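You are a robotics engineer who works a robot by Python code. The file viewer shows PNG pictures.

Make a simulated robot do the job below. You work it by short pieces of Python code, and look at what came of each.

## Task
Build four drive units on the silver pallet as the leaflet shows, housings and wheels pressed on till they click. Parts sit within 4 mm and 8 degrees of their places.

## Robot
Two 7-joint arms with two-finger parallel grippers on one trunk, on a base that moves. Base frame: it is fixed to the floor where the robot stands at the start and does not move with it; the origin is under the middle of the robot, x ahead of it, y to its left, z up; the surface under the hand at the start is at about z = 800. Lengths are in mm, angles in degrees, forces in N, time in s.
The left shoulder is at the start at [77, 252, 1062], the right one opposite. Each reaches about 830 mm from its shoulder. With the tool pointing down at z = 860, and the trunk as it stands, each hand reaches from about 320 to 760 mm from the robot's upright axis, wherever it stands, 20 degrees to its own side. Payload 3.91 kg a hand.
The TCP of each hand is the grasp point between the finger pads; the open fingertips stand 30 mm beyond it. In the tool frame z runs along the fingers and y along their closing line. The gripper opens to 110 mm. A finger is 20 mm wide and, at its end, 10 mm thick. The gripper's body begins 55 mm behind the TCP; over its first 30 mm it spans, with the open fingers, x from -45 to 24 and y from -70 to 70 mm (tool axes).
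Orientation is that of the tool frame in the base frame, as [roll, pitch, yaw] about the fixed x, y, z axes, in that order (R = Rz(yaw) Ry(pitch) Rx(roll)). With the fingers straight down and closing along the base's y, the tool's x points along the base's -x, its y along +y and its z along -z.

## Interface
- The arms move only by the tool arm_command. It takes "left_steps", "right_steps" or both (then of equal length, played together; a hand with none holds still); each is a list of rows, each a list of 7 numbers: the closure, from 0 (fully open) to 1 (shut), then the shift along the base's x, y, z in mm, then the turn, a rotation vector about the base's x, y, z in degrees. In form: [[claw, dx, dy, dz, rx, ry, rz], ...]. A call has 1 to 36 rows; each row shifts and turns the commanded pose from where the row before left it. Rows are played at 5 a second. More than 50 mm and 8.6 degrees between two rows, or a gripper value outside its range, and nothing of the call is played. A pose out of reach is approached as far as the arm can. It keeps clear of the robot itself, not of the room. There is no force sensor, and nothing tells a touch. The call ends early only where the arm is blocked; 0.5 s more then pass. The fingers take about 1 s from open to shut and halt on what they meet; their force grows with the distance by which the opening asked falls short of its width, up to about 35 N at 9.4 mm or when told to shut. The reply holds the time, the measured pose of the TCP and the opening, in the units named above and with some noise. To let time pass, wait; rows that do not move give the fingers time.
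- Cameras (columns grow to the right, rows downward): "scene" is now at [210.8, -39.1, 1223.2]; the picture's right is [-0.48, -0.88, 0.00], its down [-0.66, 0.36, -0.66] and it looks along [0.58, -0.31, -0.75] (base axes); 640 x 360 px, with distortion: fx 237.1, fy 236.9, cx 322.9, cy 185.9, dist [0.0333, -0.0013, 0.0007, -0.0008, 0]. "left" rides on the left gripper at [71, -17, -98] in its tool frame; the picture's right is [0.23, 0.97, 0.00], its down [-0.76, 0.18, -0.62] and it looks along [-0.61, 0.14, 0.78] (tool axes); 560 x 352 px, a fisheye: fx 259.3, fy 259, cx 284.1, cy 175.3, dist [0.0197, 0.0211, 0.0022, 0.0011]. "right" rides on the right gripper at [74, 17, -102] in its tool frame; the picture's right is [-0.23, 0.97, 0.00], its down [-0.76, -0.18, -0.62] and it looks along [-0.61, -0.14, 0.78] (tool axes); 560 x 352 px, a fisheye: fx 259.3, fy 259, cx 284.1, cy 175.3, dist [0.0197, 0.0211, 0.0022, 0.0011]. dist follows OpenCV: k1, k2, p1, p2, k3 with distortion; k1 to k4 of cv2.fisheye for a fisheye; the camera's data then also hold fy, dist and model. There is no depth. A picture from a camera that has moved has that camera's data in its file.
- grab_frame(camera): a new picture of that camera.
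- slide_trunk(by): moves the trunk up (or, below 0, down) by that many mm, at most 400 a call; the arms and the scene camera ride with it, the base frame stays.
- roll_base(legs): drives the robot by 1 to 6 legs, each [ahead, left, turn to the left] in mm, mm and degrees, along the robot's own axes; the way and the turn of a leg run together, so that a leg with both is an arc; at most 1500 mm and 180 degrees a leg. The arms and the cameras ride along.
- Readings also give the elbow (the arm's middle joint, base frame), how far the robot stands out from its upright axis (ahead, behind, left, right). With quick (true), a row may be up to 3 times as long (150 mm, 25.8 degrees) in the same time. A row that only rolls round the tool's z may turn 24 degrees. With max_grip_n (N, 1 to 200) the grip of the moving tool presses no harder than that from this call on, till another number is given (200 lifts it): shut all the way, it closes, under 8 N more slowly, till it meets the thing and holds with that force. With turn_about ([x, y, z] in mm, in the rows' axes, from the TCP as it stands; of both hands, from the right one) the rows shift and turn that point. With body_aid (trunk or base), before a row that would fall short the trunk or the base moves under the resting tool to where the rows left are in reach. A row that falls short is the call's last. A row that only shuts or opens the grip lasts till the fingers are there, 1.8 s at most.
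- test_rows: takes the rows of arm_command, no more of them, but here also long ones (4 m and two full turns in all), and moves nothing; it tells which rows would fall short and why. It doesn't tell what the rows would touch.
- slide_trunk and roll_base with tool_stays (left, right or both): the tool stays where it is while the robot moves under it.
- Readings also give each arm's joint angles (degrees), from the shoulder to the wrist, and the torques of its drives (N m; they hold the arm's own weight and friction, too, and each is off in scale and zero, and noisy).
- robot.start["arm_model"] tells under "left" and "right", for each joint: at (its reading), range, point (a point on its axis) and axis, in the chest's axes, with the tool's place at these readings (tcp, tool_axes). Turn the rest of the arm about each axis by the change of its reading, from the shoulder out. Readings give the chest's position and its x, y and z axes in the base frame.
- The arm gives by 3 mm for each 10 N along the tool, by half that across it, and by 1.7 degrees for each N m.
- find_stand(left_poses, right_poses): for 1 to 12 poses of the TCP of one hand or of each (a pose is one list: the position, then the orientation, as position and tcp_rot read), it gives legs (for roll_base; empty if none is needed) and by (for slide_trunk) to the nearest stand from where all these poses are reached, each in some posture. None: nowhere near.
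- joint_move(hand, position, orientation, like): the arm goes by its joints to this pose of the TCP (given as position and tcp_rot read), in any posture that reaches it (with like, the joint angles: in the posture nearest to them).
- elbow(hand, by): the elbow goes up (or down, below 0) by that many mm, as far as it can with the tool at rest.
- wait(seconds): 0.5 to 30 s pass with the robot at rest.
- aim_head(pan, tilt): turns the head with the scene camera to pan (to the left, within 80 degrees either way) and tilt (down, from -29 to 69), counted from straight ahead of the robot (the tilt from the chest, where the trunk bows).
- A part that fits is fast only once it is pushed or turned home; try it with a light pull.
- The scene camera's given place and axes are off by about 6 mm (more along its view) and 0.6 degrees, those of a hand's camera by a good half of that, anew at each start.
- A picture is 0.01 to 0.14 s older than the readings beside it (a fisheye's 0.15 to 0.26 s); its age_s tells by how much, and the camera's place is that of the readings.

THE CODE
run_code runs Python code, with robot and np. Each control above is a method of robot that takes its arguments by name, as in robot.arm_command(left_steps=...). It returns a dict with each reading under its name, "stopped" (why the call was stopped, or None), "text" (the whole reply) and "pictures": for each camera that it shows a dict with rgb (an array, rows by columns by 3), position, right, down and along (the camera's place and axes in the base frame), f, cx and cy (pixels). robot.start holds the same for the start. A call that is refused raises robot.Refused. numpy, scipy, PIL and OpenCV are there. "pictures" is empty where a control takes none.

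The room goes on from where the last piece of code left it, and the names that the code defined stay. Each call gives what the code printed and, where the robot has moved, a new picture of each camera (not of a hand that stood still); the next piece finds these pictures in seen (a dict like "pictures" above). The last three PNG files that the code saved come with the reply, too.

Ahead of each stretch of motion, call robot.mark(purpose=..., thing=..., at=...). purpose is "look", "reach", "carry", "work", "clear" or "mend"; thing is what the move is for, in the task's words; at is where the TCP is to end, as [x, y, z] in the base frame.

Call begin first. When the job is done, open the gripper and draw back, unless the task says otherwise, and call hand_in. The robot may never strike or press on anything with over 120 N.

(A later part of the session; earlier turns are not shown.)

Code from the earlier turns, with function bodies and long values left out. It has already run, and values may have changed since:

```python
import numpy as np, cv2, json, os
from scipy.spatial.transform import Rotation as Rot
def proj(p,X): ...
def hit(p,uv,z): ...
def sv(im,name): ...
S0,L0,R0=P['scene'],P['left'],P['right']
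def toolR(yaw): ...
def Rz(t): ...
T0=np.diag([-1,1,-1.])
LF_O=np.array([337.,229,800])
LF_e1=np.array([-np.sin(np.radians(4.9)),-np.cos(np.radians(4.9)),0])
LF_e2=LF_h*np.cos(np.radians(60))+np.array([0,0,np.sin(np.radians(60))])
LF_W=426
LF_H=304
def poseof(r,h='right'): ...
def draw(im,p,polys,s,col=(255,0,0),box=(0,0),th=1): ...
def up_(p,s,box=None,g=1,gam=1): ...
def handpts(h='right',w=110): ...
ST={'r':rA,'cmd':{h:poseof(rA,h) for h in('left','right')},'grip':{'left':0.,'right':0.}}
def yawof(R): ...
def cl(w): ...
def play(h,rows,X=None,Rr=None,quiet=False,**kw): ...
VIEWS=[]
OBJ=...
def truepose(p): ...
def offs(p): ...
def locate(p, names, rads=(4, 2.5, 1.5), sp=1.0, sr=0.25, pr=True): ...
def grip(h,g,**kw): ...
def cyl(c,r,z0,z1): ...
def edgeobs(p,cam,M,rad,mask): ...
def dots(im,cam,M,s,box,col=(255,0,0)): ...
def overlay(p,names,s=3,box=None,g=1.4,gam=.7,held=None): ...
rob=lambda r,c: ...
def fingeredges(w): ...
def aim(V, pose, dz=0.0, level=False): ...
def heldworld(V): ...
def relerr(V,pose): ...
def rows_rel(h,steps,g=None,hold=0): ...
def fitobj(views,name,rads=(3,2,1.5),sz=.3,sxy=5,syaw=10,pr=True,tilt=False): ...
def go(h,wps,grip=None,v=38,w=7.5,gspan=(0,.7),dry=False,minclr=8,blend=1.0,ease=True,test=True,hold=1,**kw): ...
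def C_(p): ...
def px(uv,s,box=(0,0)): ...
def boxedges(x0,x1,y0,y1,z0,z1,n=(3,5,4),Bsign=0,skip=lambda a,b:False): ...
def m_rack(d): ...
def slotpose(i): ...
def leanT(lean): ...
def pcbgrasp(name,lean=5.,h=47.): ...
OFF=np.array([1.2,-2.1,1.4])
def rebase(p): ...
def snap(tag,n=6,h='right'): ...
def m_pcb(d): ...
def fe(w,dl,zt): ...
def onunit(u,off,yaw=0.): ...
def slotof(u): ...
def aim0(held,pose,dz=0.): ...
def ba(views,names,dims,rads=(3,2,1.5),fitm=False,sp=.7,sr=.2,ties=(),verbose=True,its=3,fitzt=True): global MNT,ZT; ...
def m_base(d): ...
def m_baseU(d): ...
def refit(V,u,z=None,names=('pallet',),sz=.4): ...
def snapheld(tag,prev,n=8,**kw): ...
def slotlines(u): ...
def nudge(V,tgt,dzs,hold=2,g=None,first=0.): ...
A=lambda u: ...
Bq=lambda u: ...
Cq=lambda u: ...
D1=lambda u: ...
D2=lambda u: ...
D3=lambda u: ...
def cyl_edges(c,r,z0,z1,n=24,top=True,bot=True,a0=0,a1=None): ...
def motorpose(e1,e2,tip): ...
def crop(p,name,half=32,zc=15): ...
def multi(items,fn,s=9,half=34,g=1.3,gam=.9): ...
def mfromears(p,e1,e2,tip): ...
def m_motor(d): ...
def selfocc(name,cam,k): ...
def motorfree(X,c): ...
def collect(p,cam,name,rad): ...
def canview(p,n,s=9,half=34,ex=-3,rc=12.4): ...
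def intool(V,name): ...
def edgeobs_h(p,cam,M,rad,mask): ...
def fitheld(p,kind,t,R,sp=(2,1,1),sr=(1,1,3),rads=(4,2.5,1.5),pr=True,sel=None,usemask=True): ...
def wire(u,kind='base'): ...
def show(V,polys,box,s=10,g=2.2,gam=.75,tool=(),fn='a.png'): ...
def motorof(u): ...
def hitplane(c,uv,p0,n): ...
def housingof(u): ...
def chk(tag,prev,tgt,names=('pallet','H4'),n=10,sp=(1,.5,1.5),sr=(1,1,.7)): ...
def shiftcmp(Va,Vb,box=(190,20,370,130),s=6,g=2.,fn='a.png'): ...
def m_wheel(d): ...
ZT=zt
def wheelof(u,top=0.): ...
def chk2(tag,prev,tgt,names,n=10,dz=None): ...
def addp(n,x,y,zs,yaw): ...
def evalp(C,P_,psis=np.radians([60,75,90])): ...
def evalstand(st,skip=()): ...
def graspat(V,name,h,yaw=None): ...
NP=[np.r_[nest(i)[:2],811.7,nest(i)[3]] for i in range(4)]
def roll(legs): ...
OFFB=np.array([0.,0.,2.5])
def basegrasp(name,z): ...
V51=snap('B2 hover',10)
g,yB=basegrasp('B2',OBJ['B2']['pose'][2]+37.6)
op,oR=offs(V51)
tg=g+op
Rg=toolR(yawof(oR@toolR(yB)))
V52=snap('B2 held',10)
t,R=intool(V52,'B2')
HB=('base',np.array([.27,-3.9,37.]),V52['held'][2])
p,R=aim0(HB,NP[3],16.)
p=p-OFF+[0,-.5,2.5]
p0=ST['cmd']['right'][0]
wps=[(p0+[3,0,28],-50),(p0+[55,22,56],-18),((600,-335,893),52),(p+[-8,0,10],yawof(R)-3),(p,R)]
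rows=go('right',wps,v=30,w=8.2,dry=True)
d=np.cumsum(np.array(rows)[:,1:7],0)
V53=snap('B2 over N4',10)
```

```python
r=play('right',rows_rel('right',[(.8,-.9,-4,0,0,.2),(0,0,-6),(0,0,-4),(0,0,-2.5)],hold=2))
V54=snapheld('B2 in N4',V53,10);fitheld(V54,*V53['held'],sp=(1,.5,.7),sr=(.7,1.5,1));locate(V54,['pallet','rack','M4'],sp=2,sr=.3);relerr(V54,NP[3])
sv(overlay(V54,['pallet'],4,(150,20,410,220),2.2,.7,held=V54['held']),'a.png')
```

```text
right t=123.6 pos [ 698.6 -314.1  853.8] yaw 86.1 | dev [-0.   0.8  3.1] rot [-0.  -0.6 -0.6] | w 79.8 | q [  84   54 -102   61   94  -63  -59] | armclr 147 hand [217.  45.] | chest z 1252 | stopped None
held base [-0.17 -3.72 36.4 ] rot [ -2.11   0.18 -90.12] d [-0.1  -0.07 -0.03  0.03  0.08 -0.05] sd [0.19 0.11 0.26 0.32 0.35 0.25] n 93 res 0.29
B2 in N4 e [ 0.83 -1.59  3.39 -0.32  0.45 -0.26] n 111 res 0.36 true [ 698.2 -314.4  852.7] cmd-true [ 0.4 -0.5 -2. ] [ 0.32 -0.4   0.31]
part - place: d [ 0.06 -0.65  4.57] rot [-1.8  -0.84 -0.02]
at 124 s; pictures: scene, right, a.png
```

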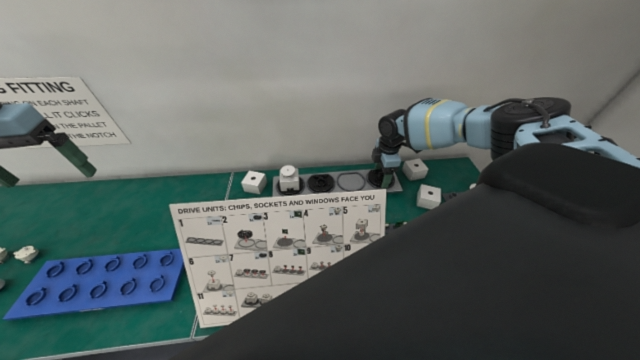

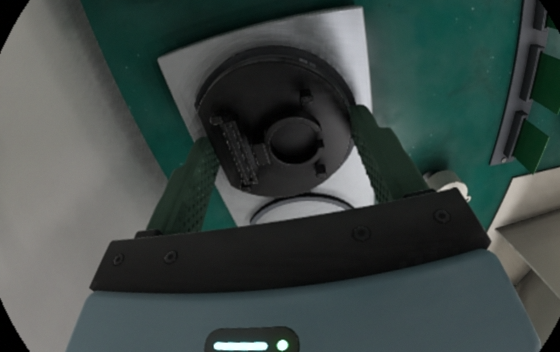

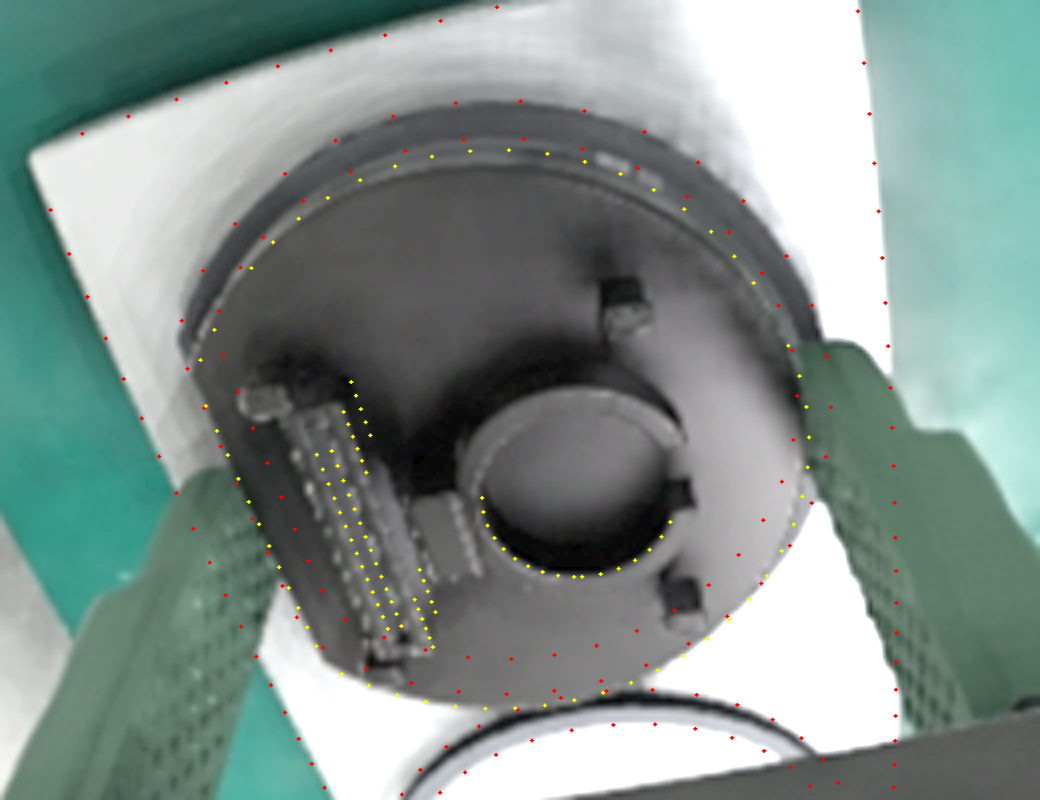

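```python
robot.mark(purpose='mend',thing='third base (caught on the nest rim)',at=[float(a) for a in ST['cmd']['right'][0]+[-1.4,.5,0]])
r=play('right',rows_rel('right',[(0,0,4.5),(-1.4,.5,.3),(0,0,-2.4),(0,0,-2.4)],hold=2))
V55=snapheld('B2 in N4 b',V54,10);V55['e'][2]-=4;fitheld(V55,*V53['held'],sp=(1,.5,.7),sr=(.7,1.5,1));locate(V55,['pallet','rack','M4'],sp=2,sr=.3,rads=(5,3,2,1.5));relerr(V55,NP[3])
sv(overlay(V55,['pallet'],4,(150,20,410,220),2.2,.7,held=V55['held']),'a.png')
```

```text
right t=124.9 pos [ 697.  -313.9  851.5] yaw 86.2 | dev [-0.2  0.5  0.8] rot [-0.  -0.2 -0.5] | w 79.8 | q [  83   54 -101   61   94  -63  -59] | armclr 147 hand [217.  46.] | chest z 1251 | stopped None
held base [ 0.12 -3.47 36.04] rot [ -1.7    0.58 -90.05] d [ 0.2   0.18 -0.39 -0.49  0.08 -0.11] sd [0.18 0.1  0.25 0.31 0.34 0.25] n 87 res 0.26
B2 in N4 b e [ 1.19 -1.99  0.99 -0.34  0.82 -0.19] n 106 res 0.32 true [ 697.2 -314.3  850.3] cmd-true [ 0.  -0.1  0.4] [ 0.34 -0.77  0.24]
part - place: d [-1.45 -0.93  2.51] rot [-1.84  0.03  0.12]
at 125 s; pictures: scene, a.png
```

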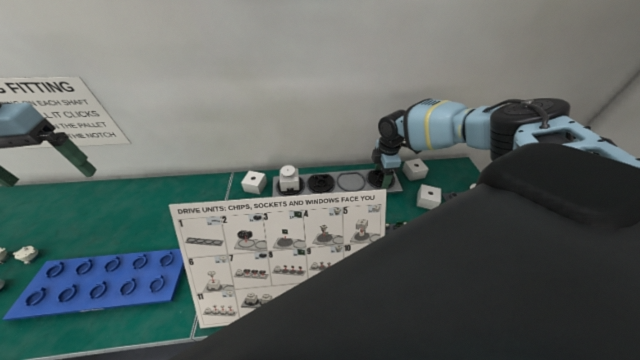

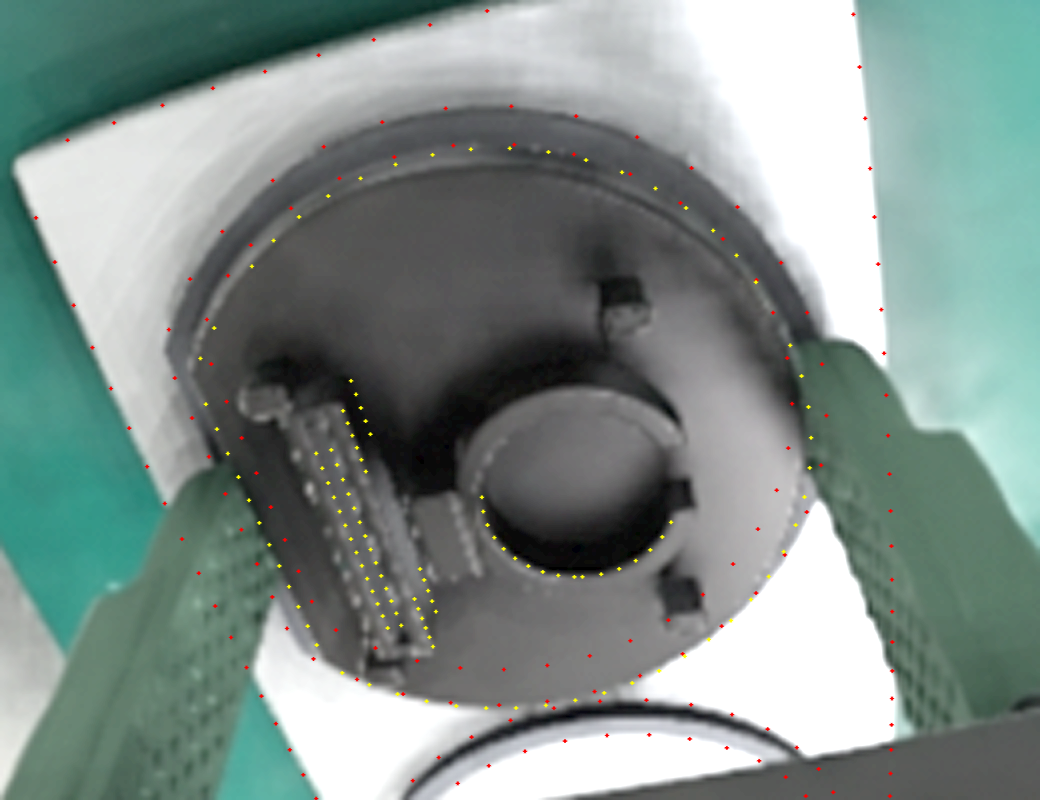

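```python
robot.mark(purpose='clear',thing='third base',at=[float(a) for a in ST['cmd']['right'][0]+[0,0,45]])
r=grip('right',cl(91))
V56=snap('B2 set',10);V56['e']=V55['e'].copy();V56['occ']={'pallet':['U1','UH1','UW1','U2','U4']};V56['full']=[0,1,3]
OBJ['U4']={'kind':'base','pose':NP[3]+[-1.2,-.5,0,0],'table':False};OBJ['B2old']=OBJ.pop('B2')
locate(V56,['pallet','rack','M4'],sp=2,sr=.3);fitobj([V56],'U4',sz=1,rads=(2.5,1.5,1.2),tilt=True)
sv(overlay(V56,['U4'],4,(150,20,410,220),2.2,.7),'a.png')
sv(up_(V56,4,(150,20,410,220),2.6,.7),'b.png')
```

```text
right t=125.6 pos [ 697.  -313.2  847.7] yaw 86.2 | dev [-0.2  1.2 -3. ] rot [-0.  -0.2 -0.5] | w 90.8 | q [  83   54 -101   60   94  -63  -59] | armclr 147 hand [217.  46.] | chest z 1251 | stopped None
B2 set e [ 1.27 -1.67 -1.27 -0.33  0.85 -0.19] n 111 res 0.41 true [ 697.3 -314.   848. ] cmd-true [-0.1 -0.4  2.7] [ 0.33 -0.8   0.24]
U4 [ 701.27 -313.35  812.07   -3.43] moved [0.79 1.19 0.37 0.25] tilt [-1.53 -1.04] n 84 res 0.26
at 126 s; pictures: scene, right, a.png, b.png
```

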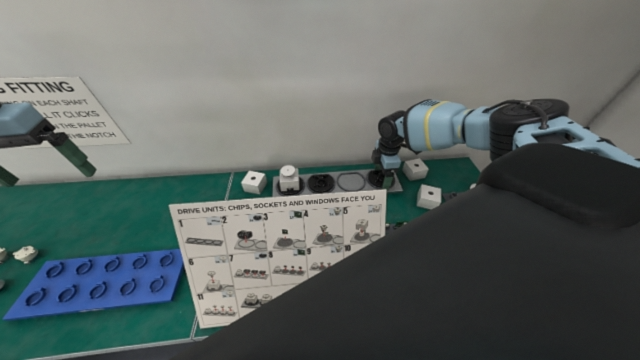

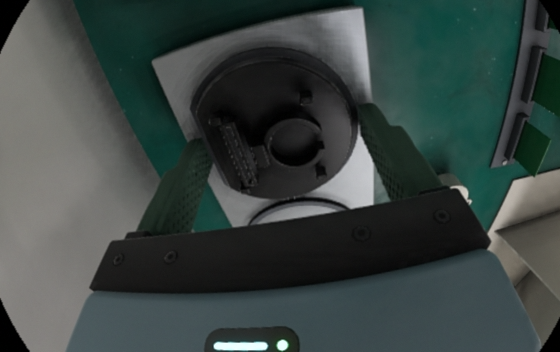

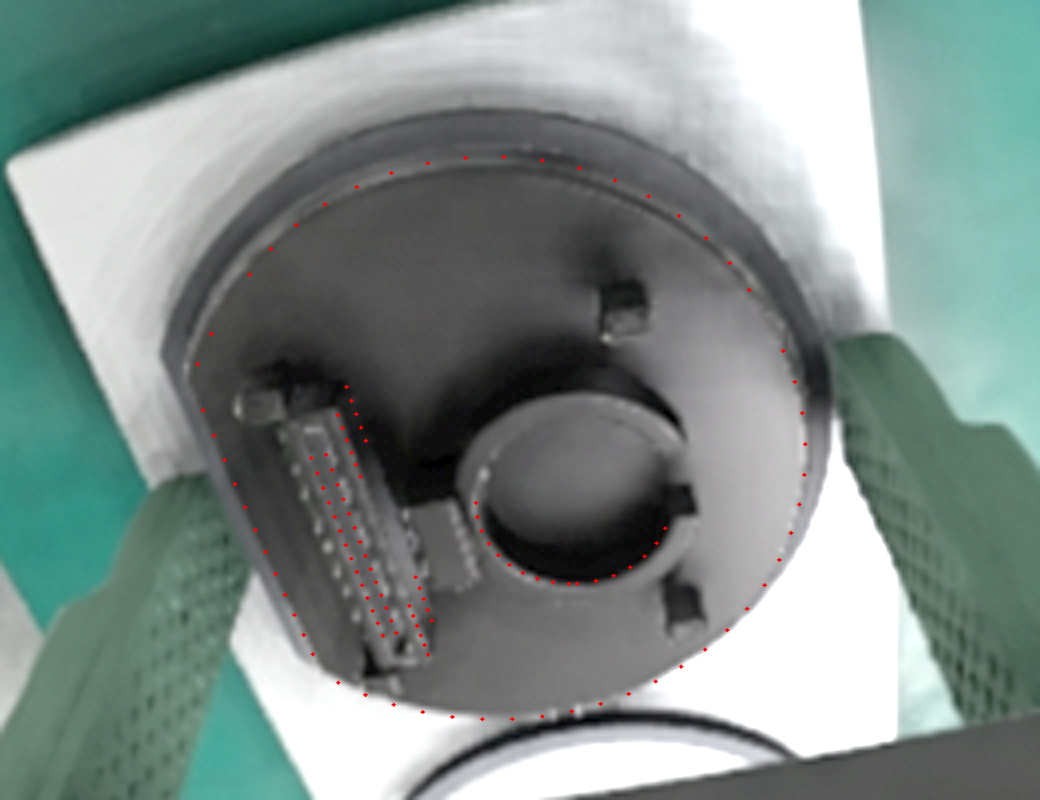

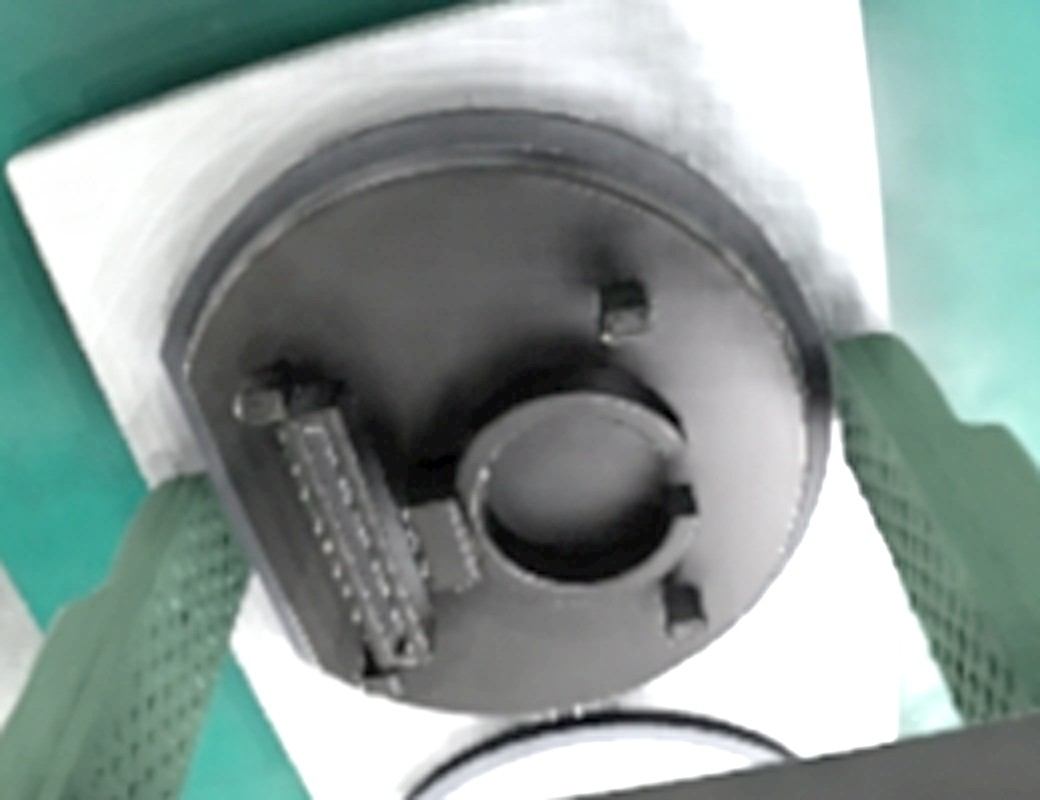

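```python
def handwire(p,R,w=110):
    L=[]
    for z in (-55,-85): L.append(np.array([[-45,-70,z],[24,-70,z],[24,70,z],[-45,70,z],[-45,-70,z]],float))
    return [p+np.concatenate([a+np.linspace(0,1,6)[:,None]*(b-a) for a,b in zip(q[:-1],q[1:])])@R.T for q in L]
pL,RL=poseof(robot.start,'left');pR,RR=poseof(robot.start,'right')
im=up_(S0,6,(440,0,640,150),1.5,.7);im2=im.copy();draw(im2,S0,handwire(pR,RR),6,box=(440,0,640,150));H=handpts('right')
for u in proj(S0,pR+H[:,:3]@RR.T): cv2.circle(im2,tuple(((u-[440,0]+.5)*6).astype(int).tolist()),3,(255,255,0),-1)
sv(cv2.addWeighted(im,.4,im2,.6,0),'a.png')
im=up_(S0,4,(80,0,340,190),1.8,.7);im2=im.copy();draw(im2,S0,handwire(pL,RL),4,box=(80,0,340,190));H=handpts('left')
for u in proj(S0,pL+H[:,:3]@RL.T): cv2.circle(im2,tuple(((u-[80,0]+.5)*4).astype(int).tolist()),3,(255,255,0),-1)
sv(cv2.addWeighted(im,.4,im2,.6,0),'b.png')
edge=[LF_O+LF_W*LF_e1+np.linspace(0,LF_H,30)[:,None]*LF_e2]
ims=[]
for v,box in ((VIEWS[0],(400,0,560,200)),(VIEWS[2],(400,0,560,200))):
    im=up_(v,4,box,1.3,.8);draw(im,C_(v),edge,4,box=box);ims.append(im)
sv(np.hstack(ims),'c.png')
```

```text
at 126 s; pictures: a.png, b.png, c.png
```

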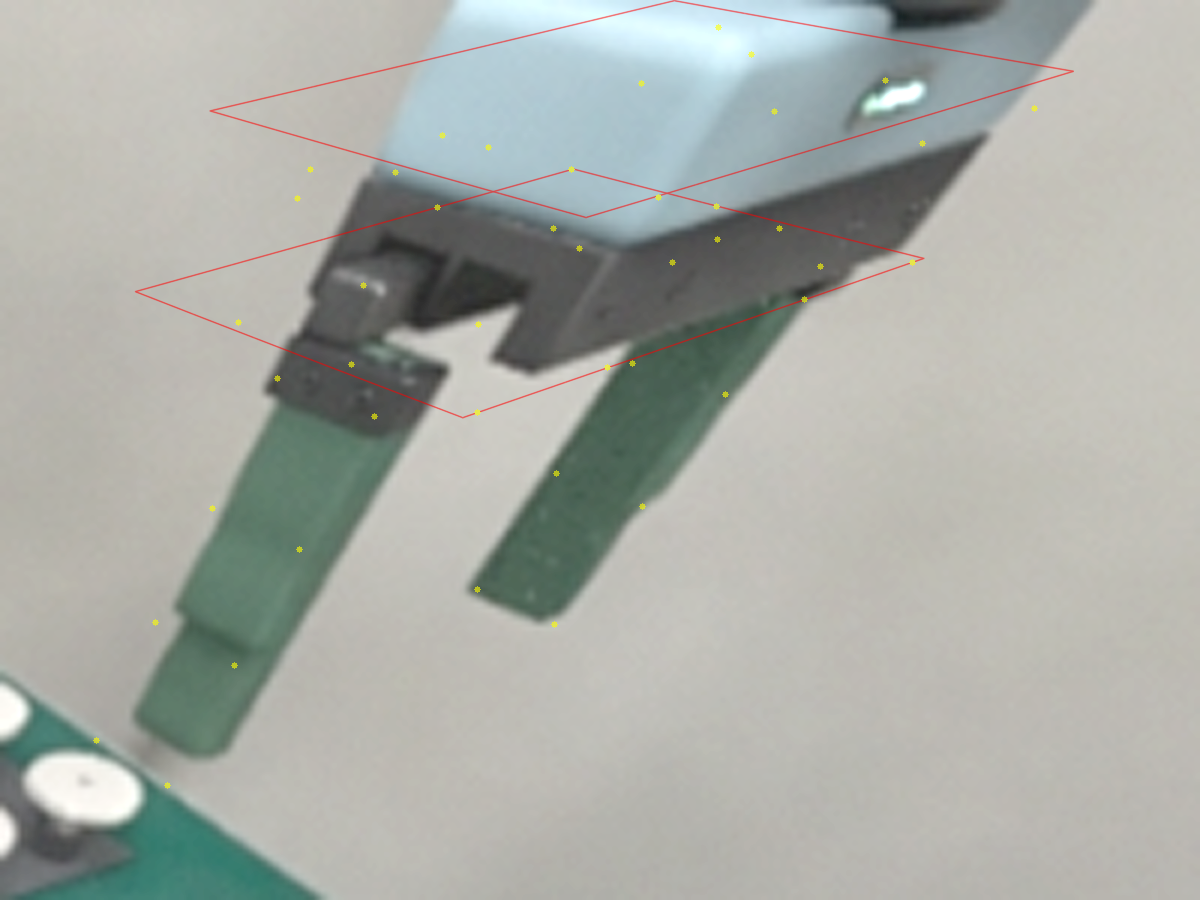

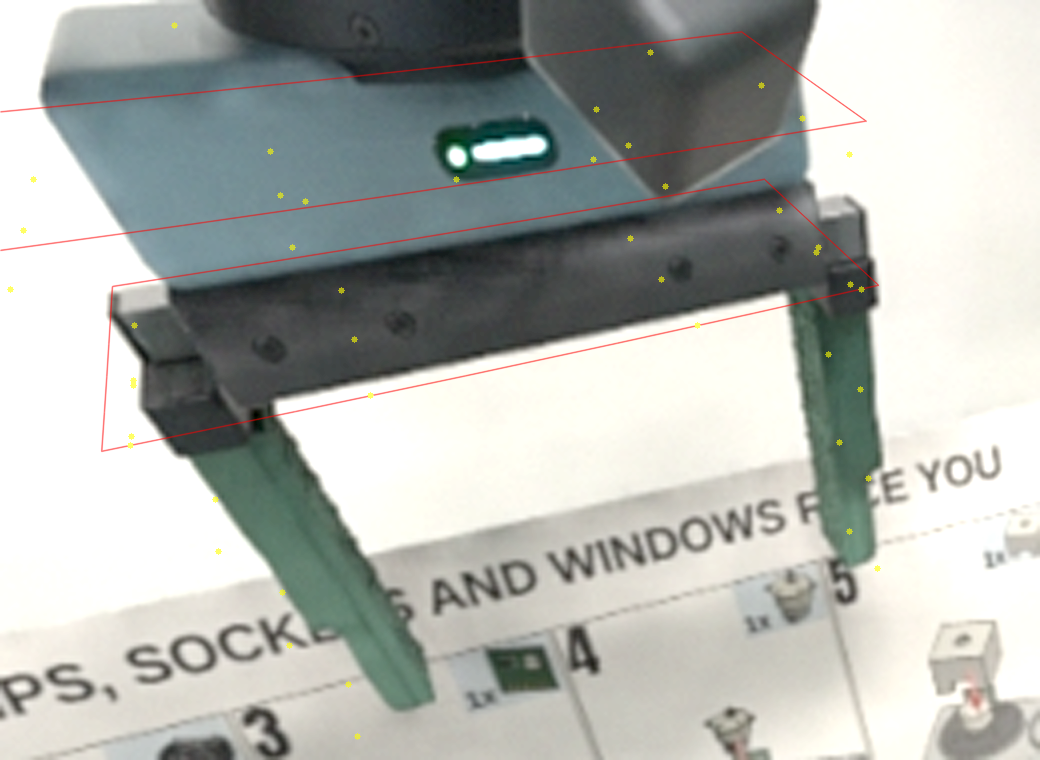

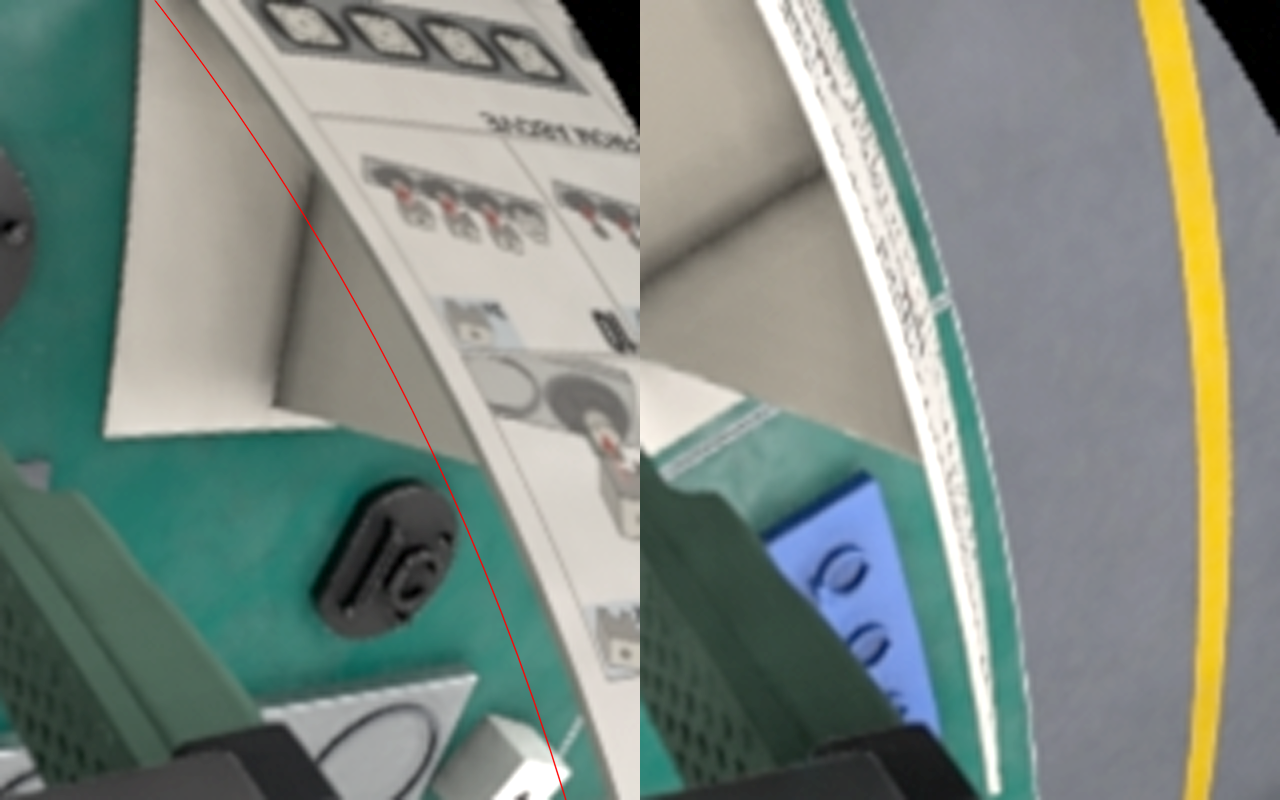

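```python
LF_W=416
OFFB=np.array([-.3,-1.,2.6])
g,yB=basegrasp('B1',866);tg=g+OFFB;p0=ST['cmd']['right'][0]
wps=[(p0+[0,0,36],None),(p0+[-70,0,48],80),((470,-292,893),56),(tg,yB)]
rows=go('right',wps,grip=cl(95),v=36,w=8,dry=True);d=np.cumsum(np.array(rows)[:,1:7],0);print((p0+d[:,:3]).round())
robot.mark(purpose='reach',thing='fourth base',at=[float(a) for a in tg])
r=go('right',wps,grip=cl(95),v=36,w=8,hold=2)
V57=snap('B1 hover',10);V57['e']=np.r_[OFF-OFFB,0,0,0]
locate(V57,['B1','rack'],sp=2,sr=.3,rads=(5,3,2,1.5));fitobj([V57],'B1',rads=(3,2,1.5),sz=.6)
sv(overlay(V57,['B1','rack','M4'],2,None,1.5,.7),'a.png')
```

```text
rows 12 clear leaflet/wall [25. 46.] every row is in reach
[[ 697. -314.  859.]
 [ 690. -314.  879.]
 [ 664. -314.  892.]
 [ 631. -314.  897.]
 [ 597. -310.  897.]
 [ 563. -305.  896.]
 [ 529. -300.  895.]
 [ 495. -295.  894.]
 [ 461. -289.  889.]
 [ 430. -281.  879.]
 [ 405. -275.  871.]
 [ 398. -273.  869.]]
right t=128.6 pos [ 395.9 -271.8  869.2] yaw 53.3 | dev [-1.9  1.   0.6] rot [ 0.   0.  -0.5] | w 94.8 | q [  77   82 -108  134   56  -64   27] | armclr 38 hand [ 24. 347.] | chest z 1252 | stopped None
B1 hover e [ 0.72 -0.14  1.65  0.19  1.01 -0.89] n 211 res 0.53 true [ 397.4 -270.9  868.9] cmd-true [ 0.5 -2.  -0.3] [-0.19 -0.96  0.94]
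B1 [ 400.92 -275.45  797.23  -37.64] moved [-0.78 -1.02  0.74 -1.42] tilt [0. 0.] n 100 res 0.50
at 129 s; pictures: scene, right, a.png
```

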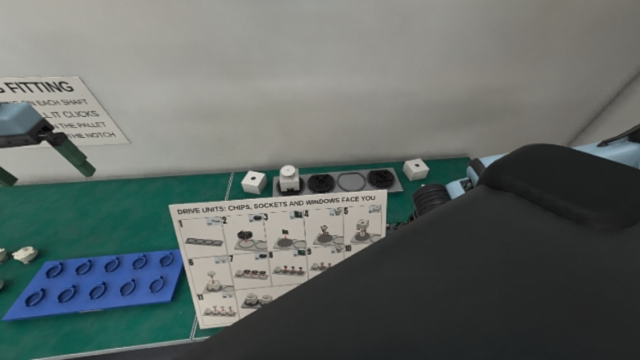

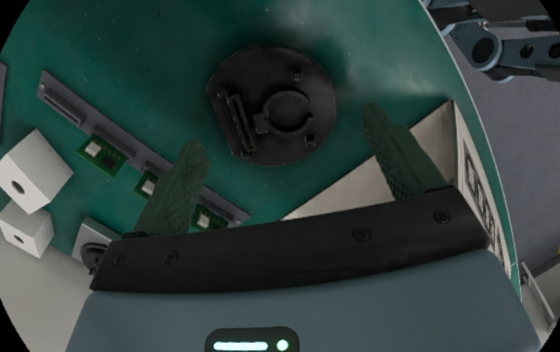

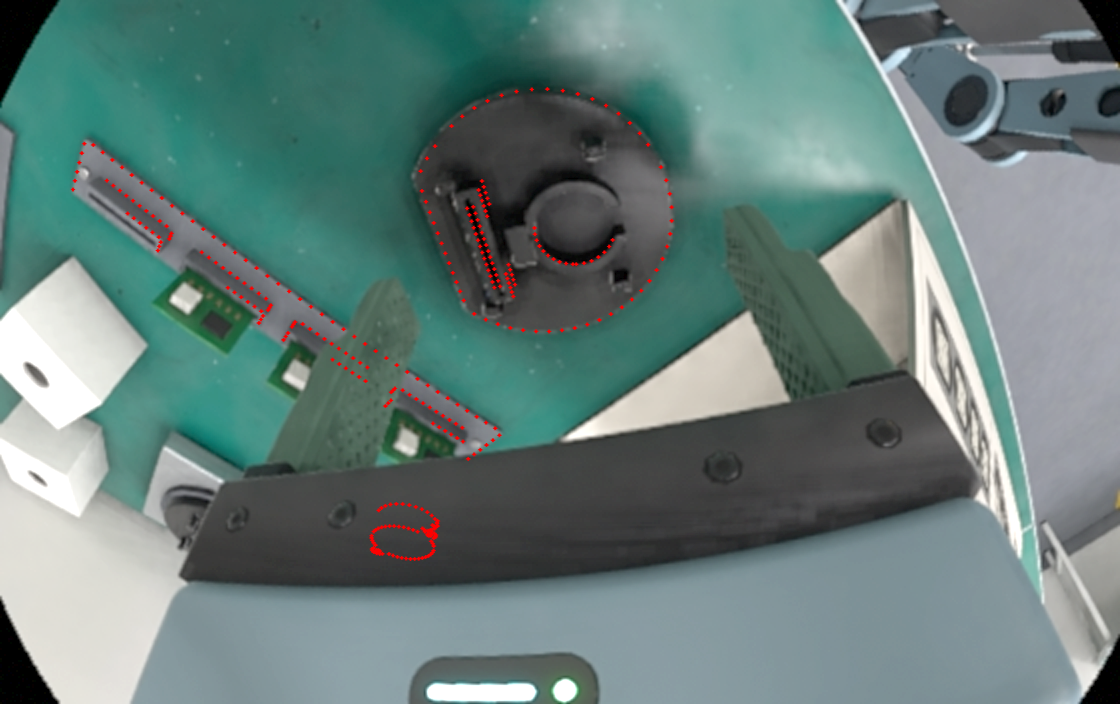

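```python
V57['e']=np.r_[OFF-OFFB+[-1,0,1],0,0,0]
locate(V57,['rack','H1','H2'],sp=2,sr=.12,rads=(5,3,2,1.5));OBJ['B1']['pose'][2]=ZT;fitobj([V57],'B1',rads=(4,3,2,1.5),sz=.6)
g,yB=basegrasp('B1',0);g[:2]+=.4*Rz(np.radians(OBJ['B1']['pose'][3]))[:2,0];op,oR=offs(V57);tg=g+op;tg[2]=837.7;Rg=toolR(yawof(oR@toolR(yB)));print(tg,yawof(Rg))
sv(overlay(V57,['B1'],5,(190,30,370,180),2.2,.7),'b.png')
assert np.linalg.norm(tg-ST['cmd']['right'][0]-[0,0,-31])<6
robot.mark(purpose='reach',thing='fourth base',at=[float(a) for a in tg])
r=go('right',[(tg,Rg)],grip=cl(91),gspan=(.3,1),v=18,hold=0)
r=grip('right',1.0,max_grip_n=30)
V58=snap('B1 held',10);V58['e']=V57['e'].copy()
t,R=intool(V58,'B1');print(t)
fitheld(V58,'base',t,R,sp=(2,1,1.5),sr=(.7,.7,3))
sv(overlay(V58,[],4,(150,20,410,220),2.2,.7,held=V58['held']),'a.png')
```

```text
B1 hover e [-0.69 -1.49 -0.71  0.32 -0.11 -0.49] n 240 res 0.39 true [ 395.9 -272.2  866.5] cmd-true [ 1.9 -0.6  2.1] [-0.32  0.16  0.54]
B1 [ 399.67 -277.33  796.73  -37.41] moved [-1.26 -1.88  0.23  0.22] tilt [0. 0.] n 104 res 0.46
[ 398.3653193  -275.49665716  837.7       ] 53.12351475510488
right t=129.7 pos [ 397.2 -274.5  836.2] yaw 53.2 | dev [-1.2  1.  -1.5] rot [0.  0.2 0.1] | w 91.1 | q [  77   79 -114  129   53  -59   29] | armclr 35 hand [ 26. 345.] | chest z 1251 | stopped None
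right t=130.6 pos [ 397.2 -274.5  836.2] yaw 52.7 | dev [-1.2  1.  -1.5] rot [ 0.   0.2 -0.4] | w 79.8 | q [  77   79 -114  129   53  -59   29] | armclr 35 hand [ 26. 346.] | chest z 1251 | stopped None
[ 0.24103265 -4.06422502 38.85125254]
held base [ 0.98 -3.67 37.82] rot [ -1.75   0.49 -90.57] d [ 0.74  0.4  -1.03  0.74  1.07  0.58] sd [0.15 0.09 0.25 0.35 0.33 0.31] n 94 res 0.31
at 131 s; pictures: scene, right, b.png, a.png
```

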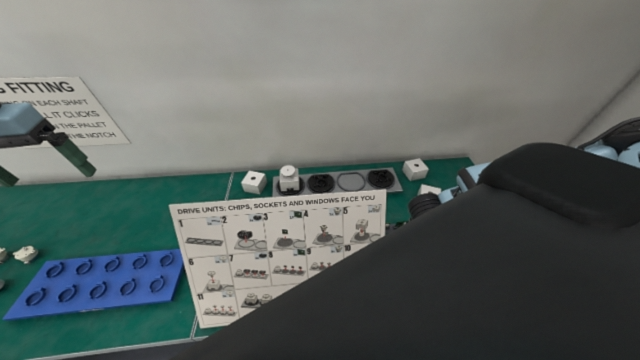

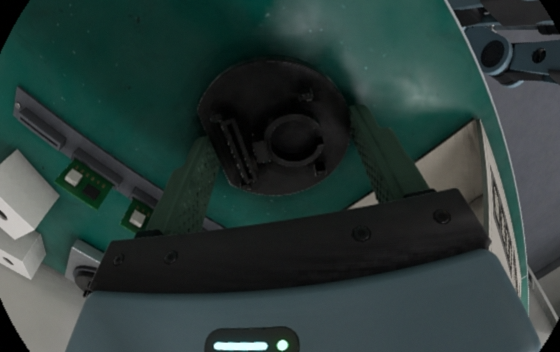

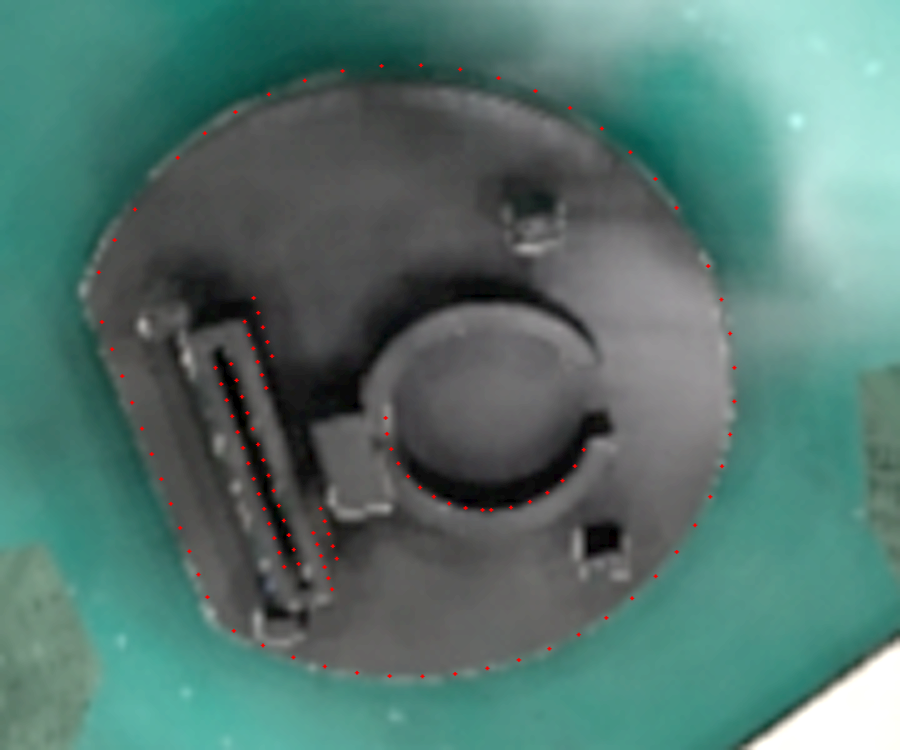

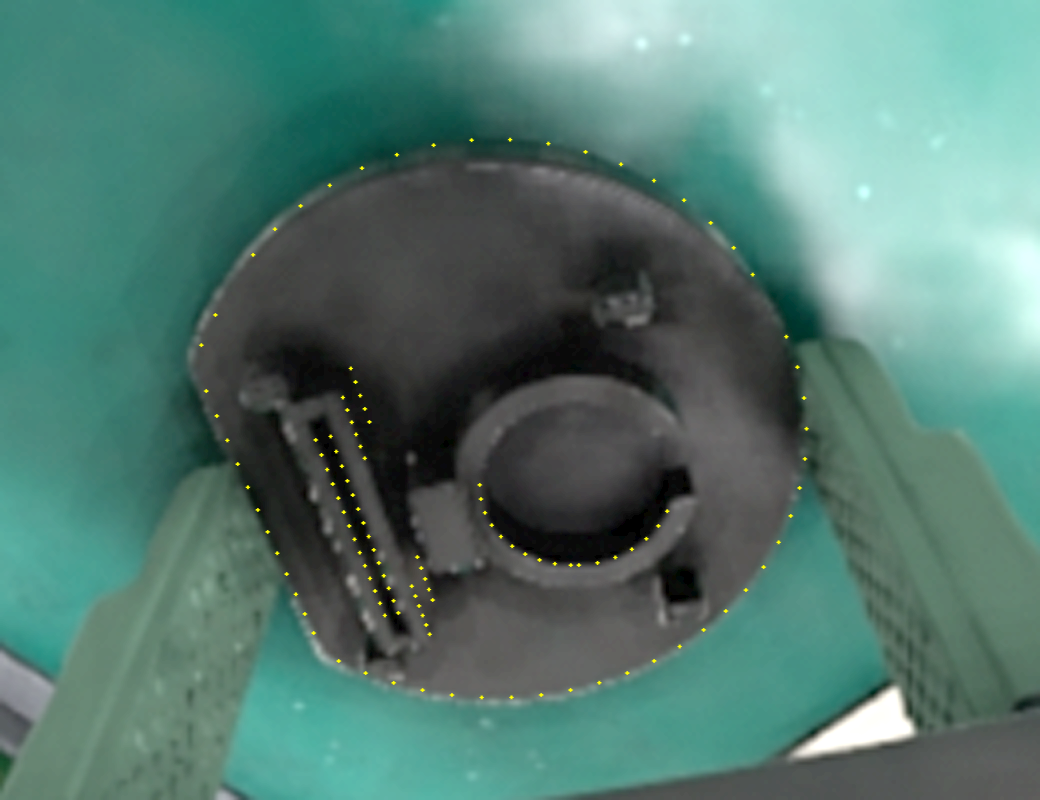

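```python
HB=('base',np.array([.6,-4.0,38.6]),(toolR(90).T@np.eye(3)))
T3=np.r_[NP[2][:3]+Rz(np.radians(NP[2][3]))@[-1.1,0,0],NP[2][3]]
p,R=aim0(HB,T3,14.);p=p-OFF+[0.3,-.7,2.5];print(p,yawof(R))
p0=ST['cmd']['right'][0]
wps=[(p0+[2,-4,30],None),(p0+[40,-16,56],58),((560,-275,895),72),(p+[-14,-6,14],yawof(R)-1),(p,R)]
rows=go('right',wps,v=30,w=8.2,dry=True);d=np.cumsum(np.array(rows)[:,1:7],0);print((p0+d[:,:3]).round()[:8])
robot.mark(purpose='carry',thing='fourth base',at=[float(a) for a in p-[0,0,14]])
r=go('right',wps,v=30,w=8.2,hold=2)
V59=snap('B1 over N3',10);V59['e']=np.r_[OFF-[0.3,-.7,2.5],0,0,0];V59['occ']={'pallet':['U1','UH1','UW1','U2','U4']};V59['full']=[0,1,3]
fitheld(V59,*V58['held'],sp=(1,.5,.5),sr=(.7,1.5,1));V59['held']=HB
locate(V59,['pallet','M4','U4'],sp=2.5,sr=.2,rads=(5,3,2,1.5))
relerr(V59,T3)
sv(overlay(V59,['pallet','U4','M4'],2,None,1.5,.7,held=V59['held']),'a.png')
```

```text
[ 703.75441026 -207.72962973  866.8       ] 86.32063402275932
rows 15 clear leaflet/wall [27. 48.] every row is in reach
[[ 399. -276.  844.]
 [ 404. -280.  863.]
 [ 422. -286.  881.]
 [ 446. -289.  892.]
 [ 473. -287.  894.]
 [ 500. -283.  894.]
 [ 528. -279.  895.]
 [ 556. -274.  894.]]
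right t=134.1 pos [ 703.  -206.5  866.2] yaw 86.0 | dev [-0.8  1.2 -0.6] rot [-0.  -0.1 -0.3] | w 79.8 | q [  86   44 -101   61   90  -67  -48] | armclr 110 hand [174.  49.] | chest z 1251 | stopped None
held base [ 0.48 -3.86 37.75] rot [ -2.05  -0.51 -89.9 ] d [-0.5  -0.2  -0.07  0.82 -0.44 -0.69] sd [0.22 0.11 0.28 0.34 0.42 0.26] n 86 res 0.33
B1 over N3 e [ 1.13 -1.2  -1.81 -0.04  0.21 -0.23] n 163 res 0.28 true [ 703.7 -206.8  863.6] cmd-true [ 0.1 -0.9  3.2] [ 0.04 -0.16  0.28]
part - place: d [ 0.11  0.16 13.28] rot [-0.05  0.15 -0.28]
at 134 s; pictures: scene, right, a.png
```

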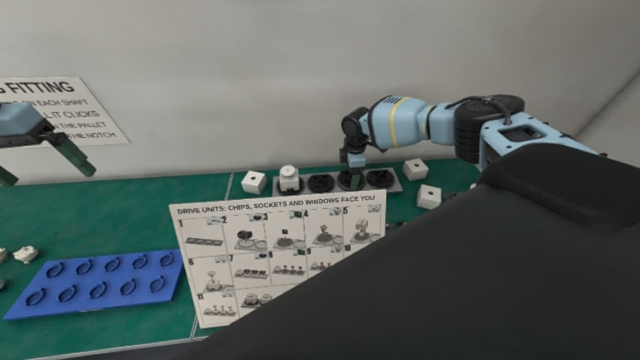

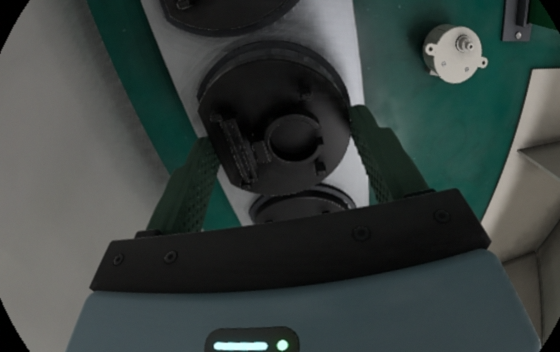

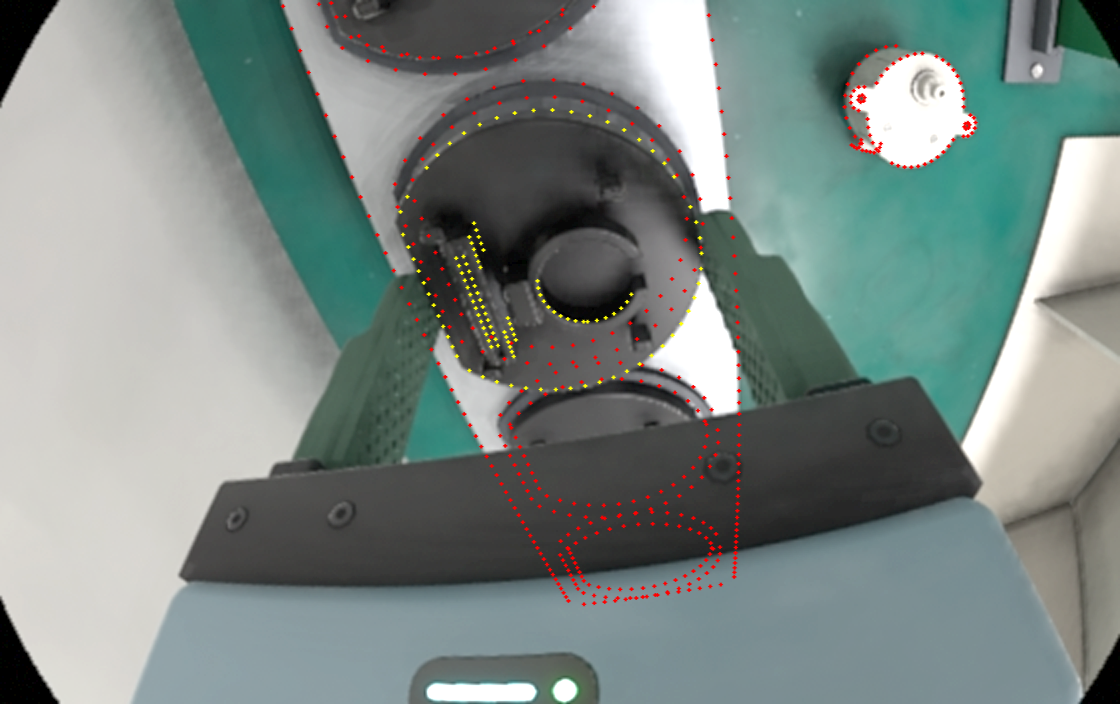

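```python
r=play('right',rows_rel('right',[(-.2,-.2,-4,0,0,.25),(0,0,-5),(0,0,-3),(0,0,-1.8)],hold=2))
V60=snapheld('B1 in N3',V59,10);locate(V60,['pallet','U4','M4'],sp=2,sr=.2);relerr(V60,T3)
```

```text
right t=135.4 pos [ 703.8 -206.8  852.2] yaw 86.0 | dev [ 0.2  1.1 -0.8] rot [-0.  -0.1 -0.6] | w 79.8 | q [  84   43 -100   59   90  -66  -48] | armclr 104 hand [173.  48.] | chest z 1251 | stopped None
B1 in N3 e [ 1.3  -1.66 -0.96 -0.11  0.21 -0.53] n 157 res 0.25 true [ 703.7 -207.5  850.6] cmd-true [-0.1 -0.4  2.4] [ 0.11 -0.16  0.58]
part - place: d [ 0.12 -0.55  0.33] rot [-0.12  0.16 -0.33]
at 135 s; pictures: scene, right
```

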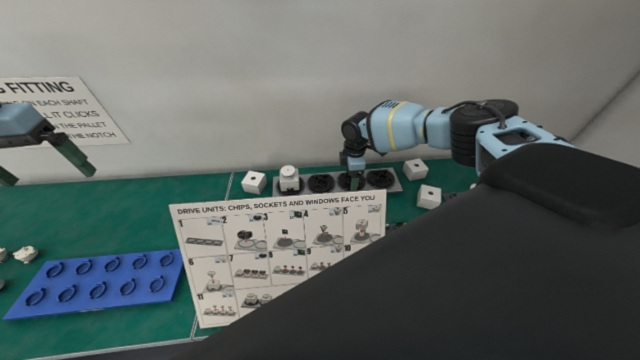

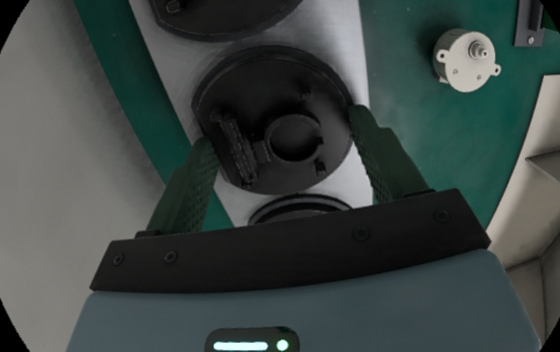

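```python
robot.mark(purpose='clear',thing='fourth base',at=[float(a) for a in ST['cmd']['right'][0]+[0,0,40]])
r=grip('right',cl(91))
V61=snap('B1 set',10);V61['e']=V60['e'].copy();V61['occ']={'pallet':['U1','UH1','UW1','U2','U3','U4']};V61['full']=[0,1,2,3]
OBJ['U3']={'kind':'base','pose':T3+[0,-.5,0,0],'table':False};OBJ['B1old']=OBJ.pop('B1')
locate(V61,['pallet','M4'],sp=2,sr=.2);fitobj([V61],'U3',sz=.5,rads=(2.5,1.5,1.2))
sv(overlay(V61,['U3'],4,(150,20,410,220),2.4,.7),'a.png')
for X in (hit(C_(V57),px((905,200),2),ZT+1),hit(C_(V59),px((1063,137),2),ZT+2),hit(C_(V57),px((565,438),2),ZT+2)): print(X.round(1),((X-LF_O)@LF_e1).round(1))
n=np.cross(LF_e1,LF_e2);c=C_(VIEWS[0])
for uv in [(200,0),(317,150),(420,340),(480,470),(560,660)]:
    X=hitplane(c,px(uv,4,(400,0)),LF_O,n);print(X.round(),((X-LF_O)@LF_e1).round(1))
for i in (13,14,15,16,17,18,19,20):
    v=VIEWS[i];print(v['tag'],v['cmd'][0].round(1),truepose(v)[0].round(1),v['grip'],None if 'held' not in v else (v['held'][0],v['held'][1].round(2),Rot.from_matrix(T0@v['held'][2]).as_rotvec(degrees=True).round(1)))
```

```text
right t=136.0 pos [ 702.1 -207.8  851.7] yaw 86.0 | dev [-1.5  0.1 -1.3] rot [-0.  -0.1 -0.6] | w 90.9 | q [  84   43 -100   59   90  -66  -48] | armclr 103 hand [166.  50.] | chest z 1251 | stopped None
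B1 set e [ 0.82 -1.58 -2.34 -0.1   0.26 -0.5 ] n 148 res 0.25 true [ 703.2 -207.4  849.3] cmd-true [ 0.4 -0.5  3.7] [ 0.1  -0.21  0.55]
U3 [ 707.63 -207.31  811.32   -3.55] moved [ 0.22  1.08 -0.38  0.13] tilt [0. 0.] n 79 res 0.41
[ 299.9 -178.4  797.5] 409.1
[ 492.3 -197.8  798.5] 412.0
[ 483.8 -195.8  798.5] 410.7
[ 320. -179.  830.] 407.7
[ 357. -179.  894.] 405.3
[ 391. -188.  954.] 410.4
[ 409. -191.  987.] 412.6
[ 433. -193. 1029.] 412.6
pcb hover [ 500. -420.  895.] [ 499.3 -418.3  893.8] 49.7 None
pcb pre [ 494.3 -419.   868.4] [ 493.8 -416.6  867.2] 44.1 None
pcb held [ 496.7 -419.7  847.1] [ 495.3 -417.7  845.1] 35.0 None
pcb lifted [ 495.7 -419.7  861.1] [ 493.8 -417.7  858.5] 35.0 ('pcb', array([-0.39,  0.  , 46.39]), array([0.2, 0.1, 0.2]))
pcb over U1 [7.409e+02 7.000e-01 8.940e+02] [739.3   3.7 891.6] 35.0 ('pcb', array([-0.39,  0.  , 46.39]), array([0.2, 0.1, 0.2]))
pcb near [ 7.414e+02 -7.000e-01  8.826e+02] [740.4   2.8 880.5] 35.0 ('pcb', array([-0.39,  0.  , 46.39]), array([0.2, 0.1, 0.2]))
pcb in [740.7  -1.2 876.6] [739.8   1.6 874.8] 35.0 ('pcb', array([-0.39,  0.  , 46.39]), array([0.2, 0.1, 0.2]))
pcb down [740.7  -1.2 870.1] [739.4   2.1 869.5] 35.0 ('pcb', array([-0.39,  0.  , 46.39]), array([0.2, 0.1, 0.2]))
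at 136 s; pictures: scene, right, a.png
```

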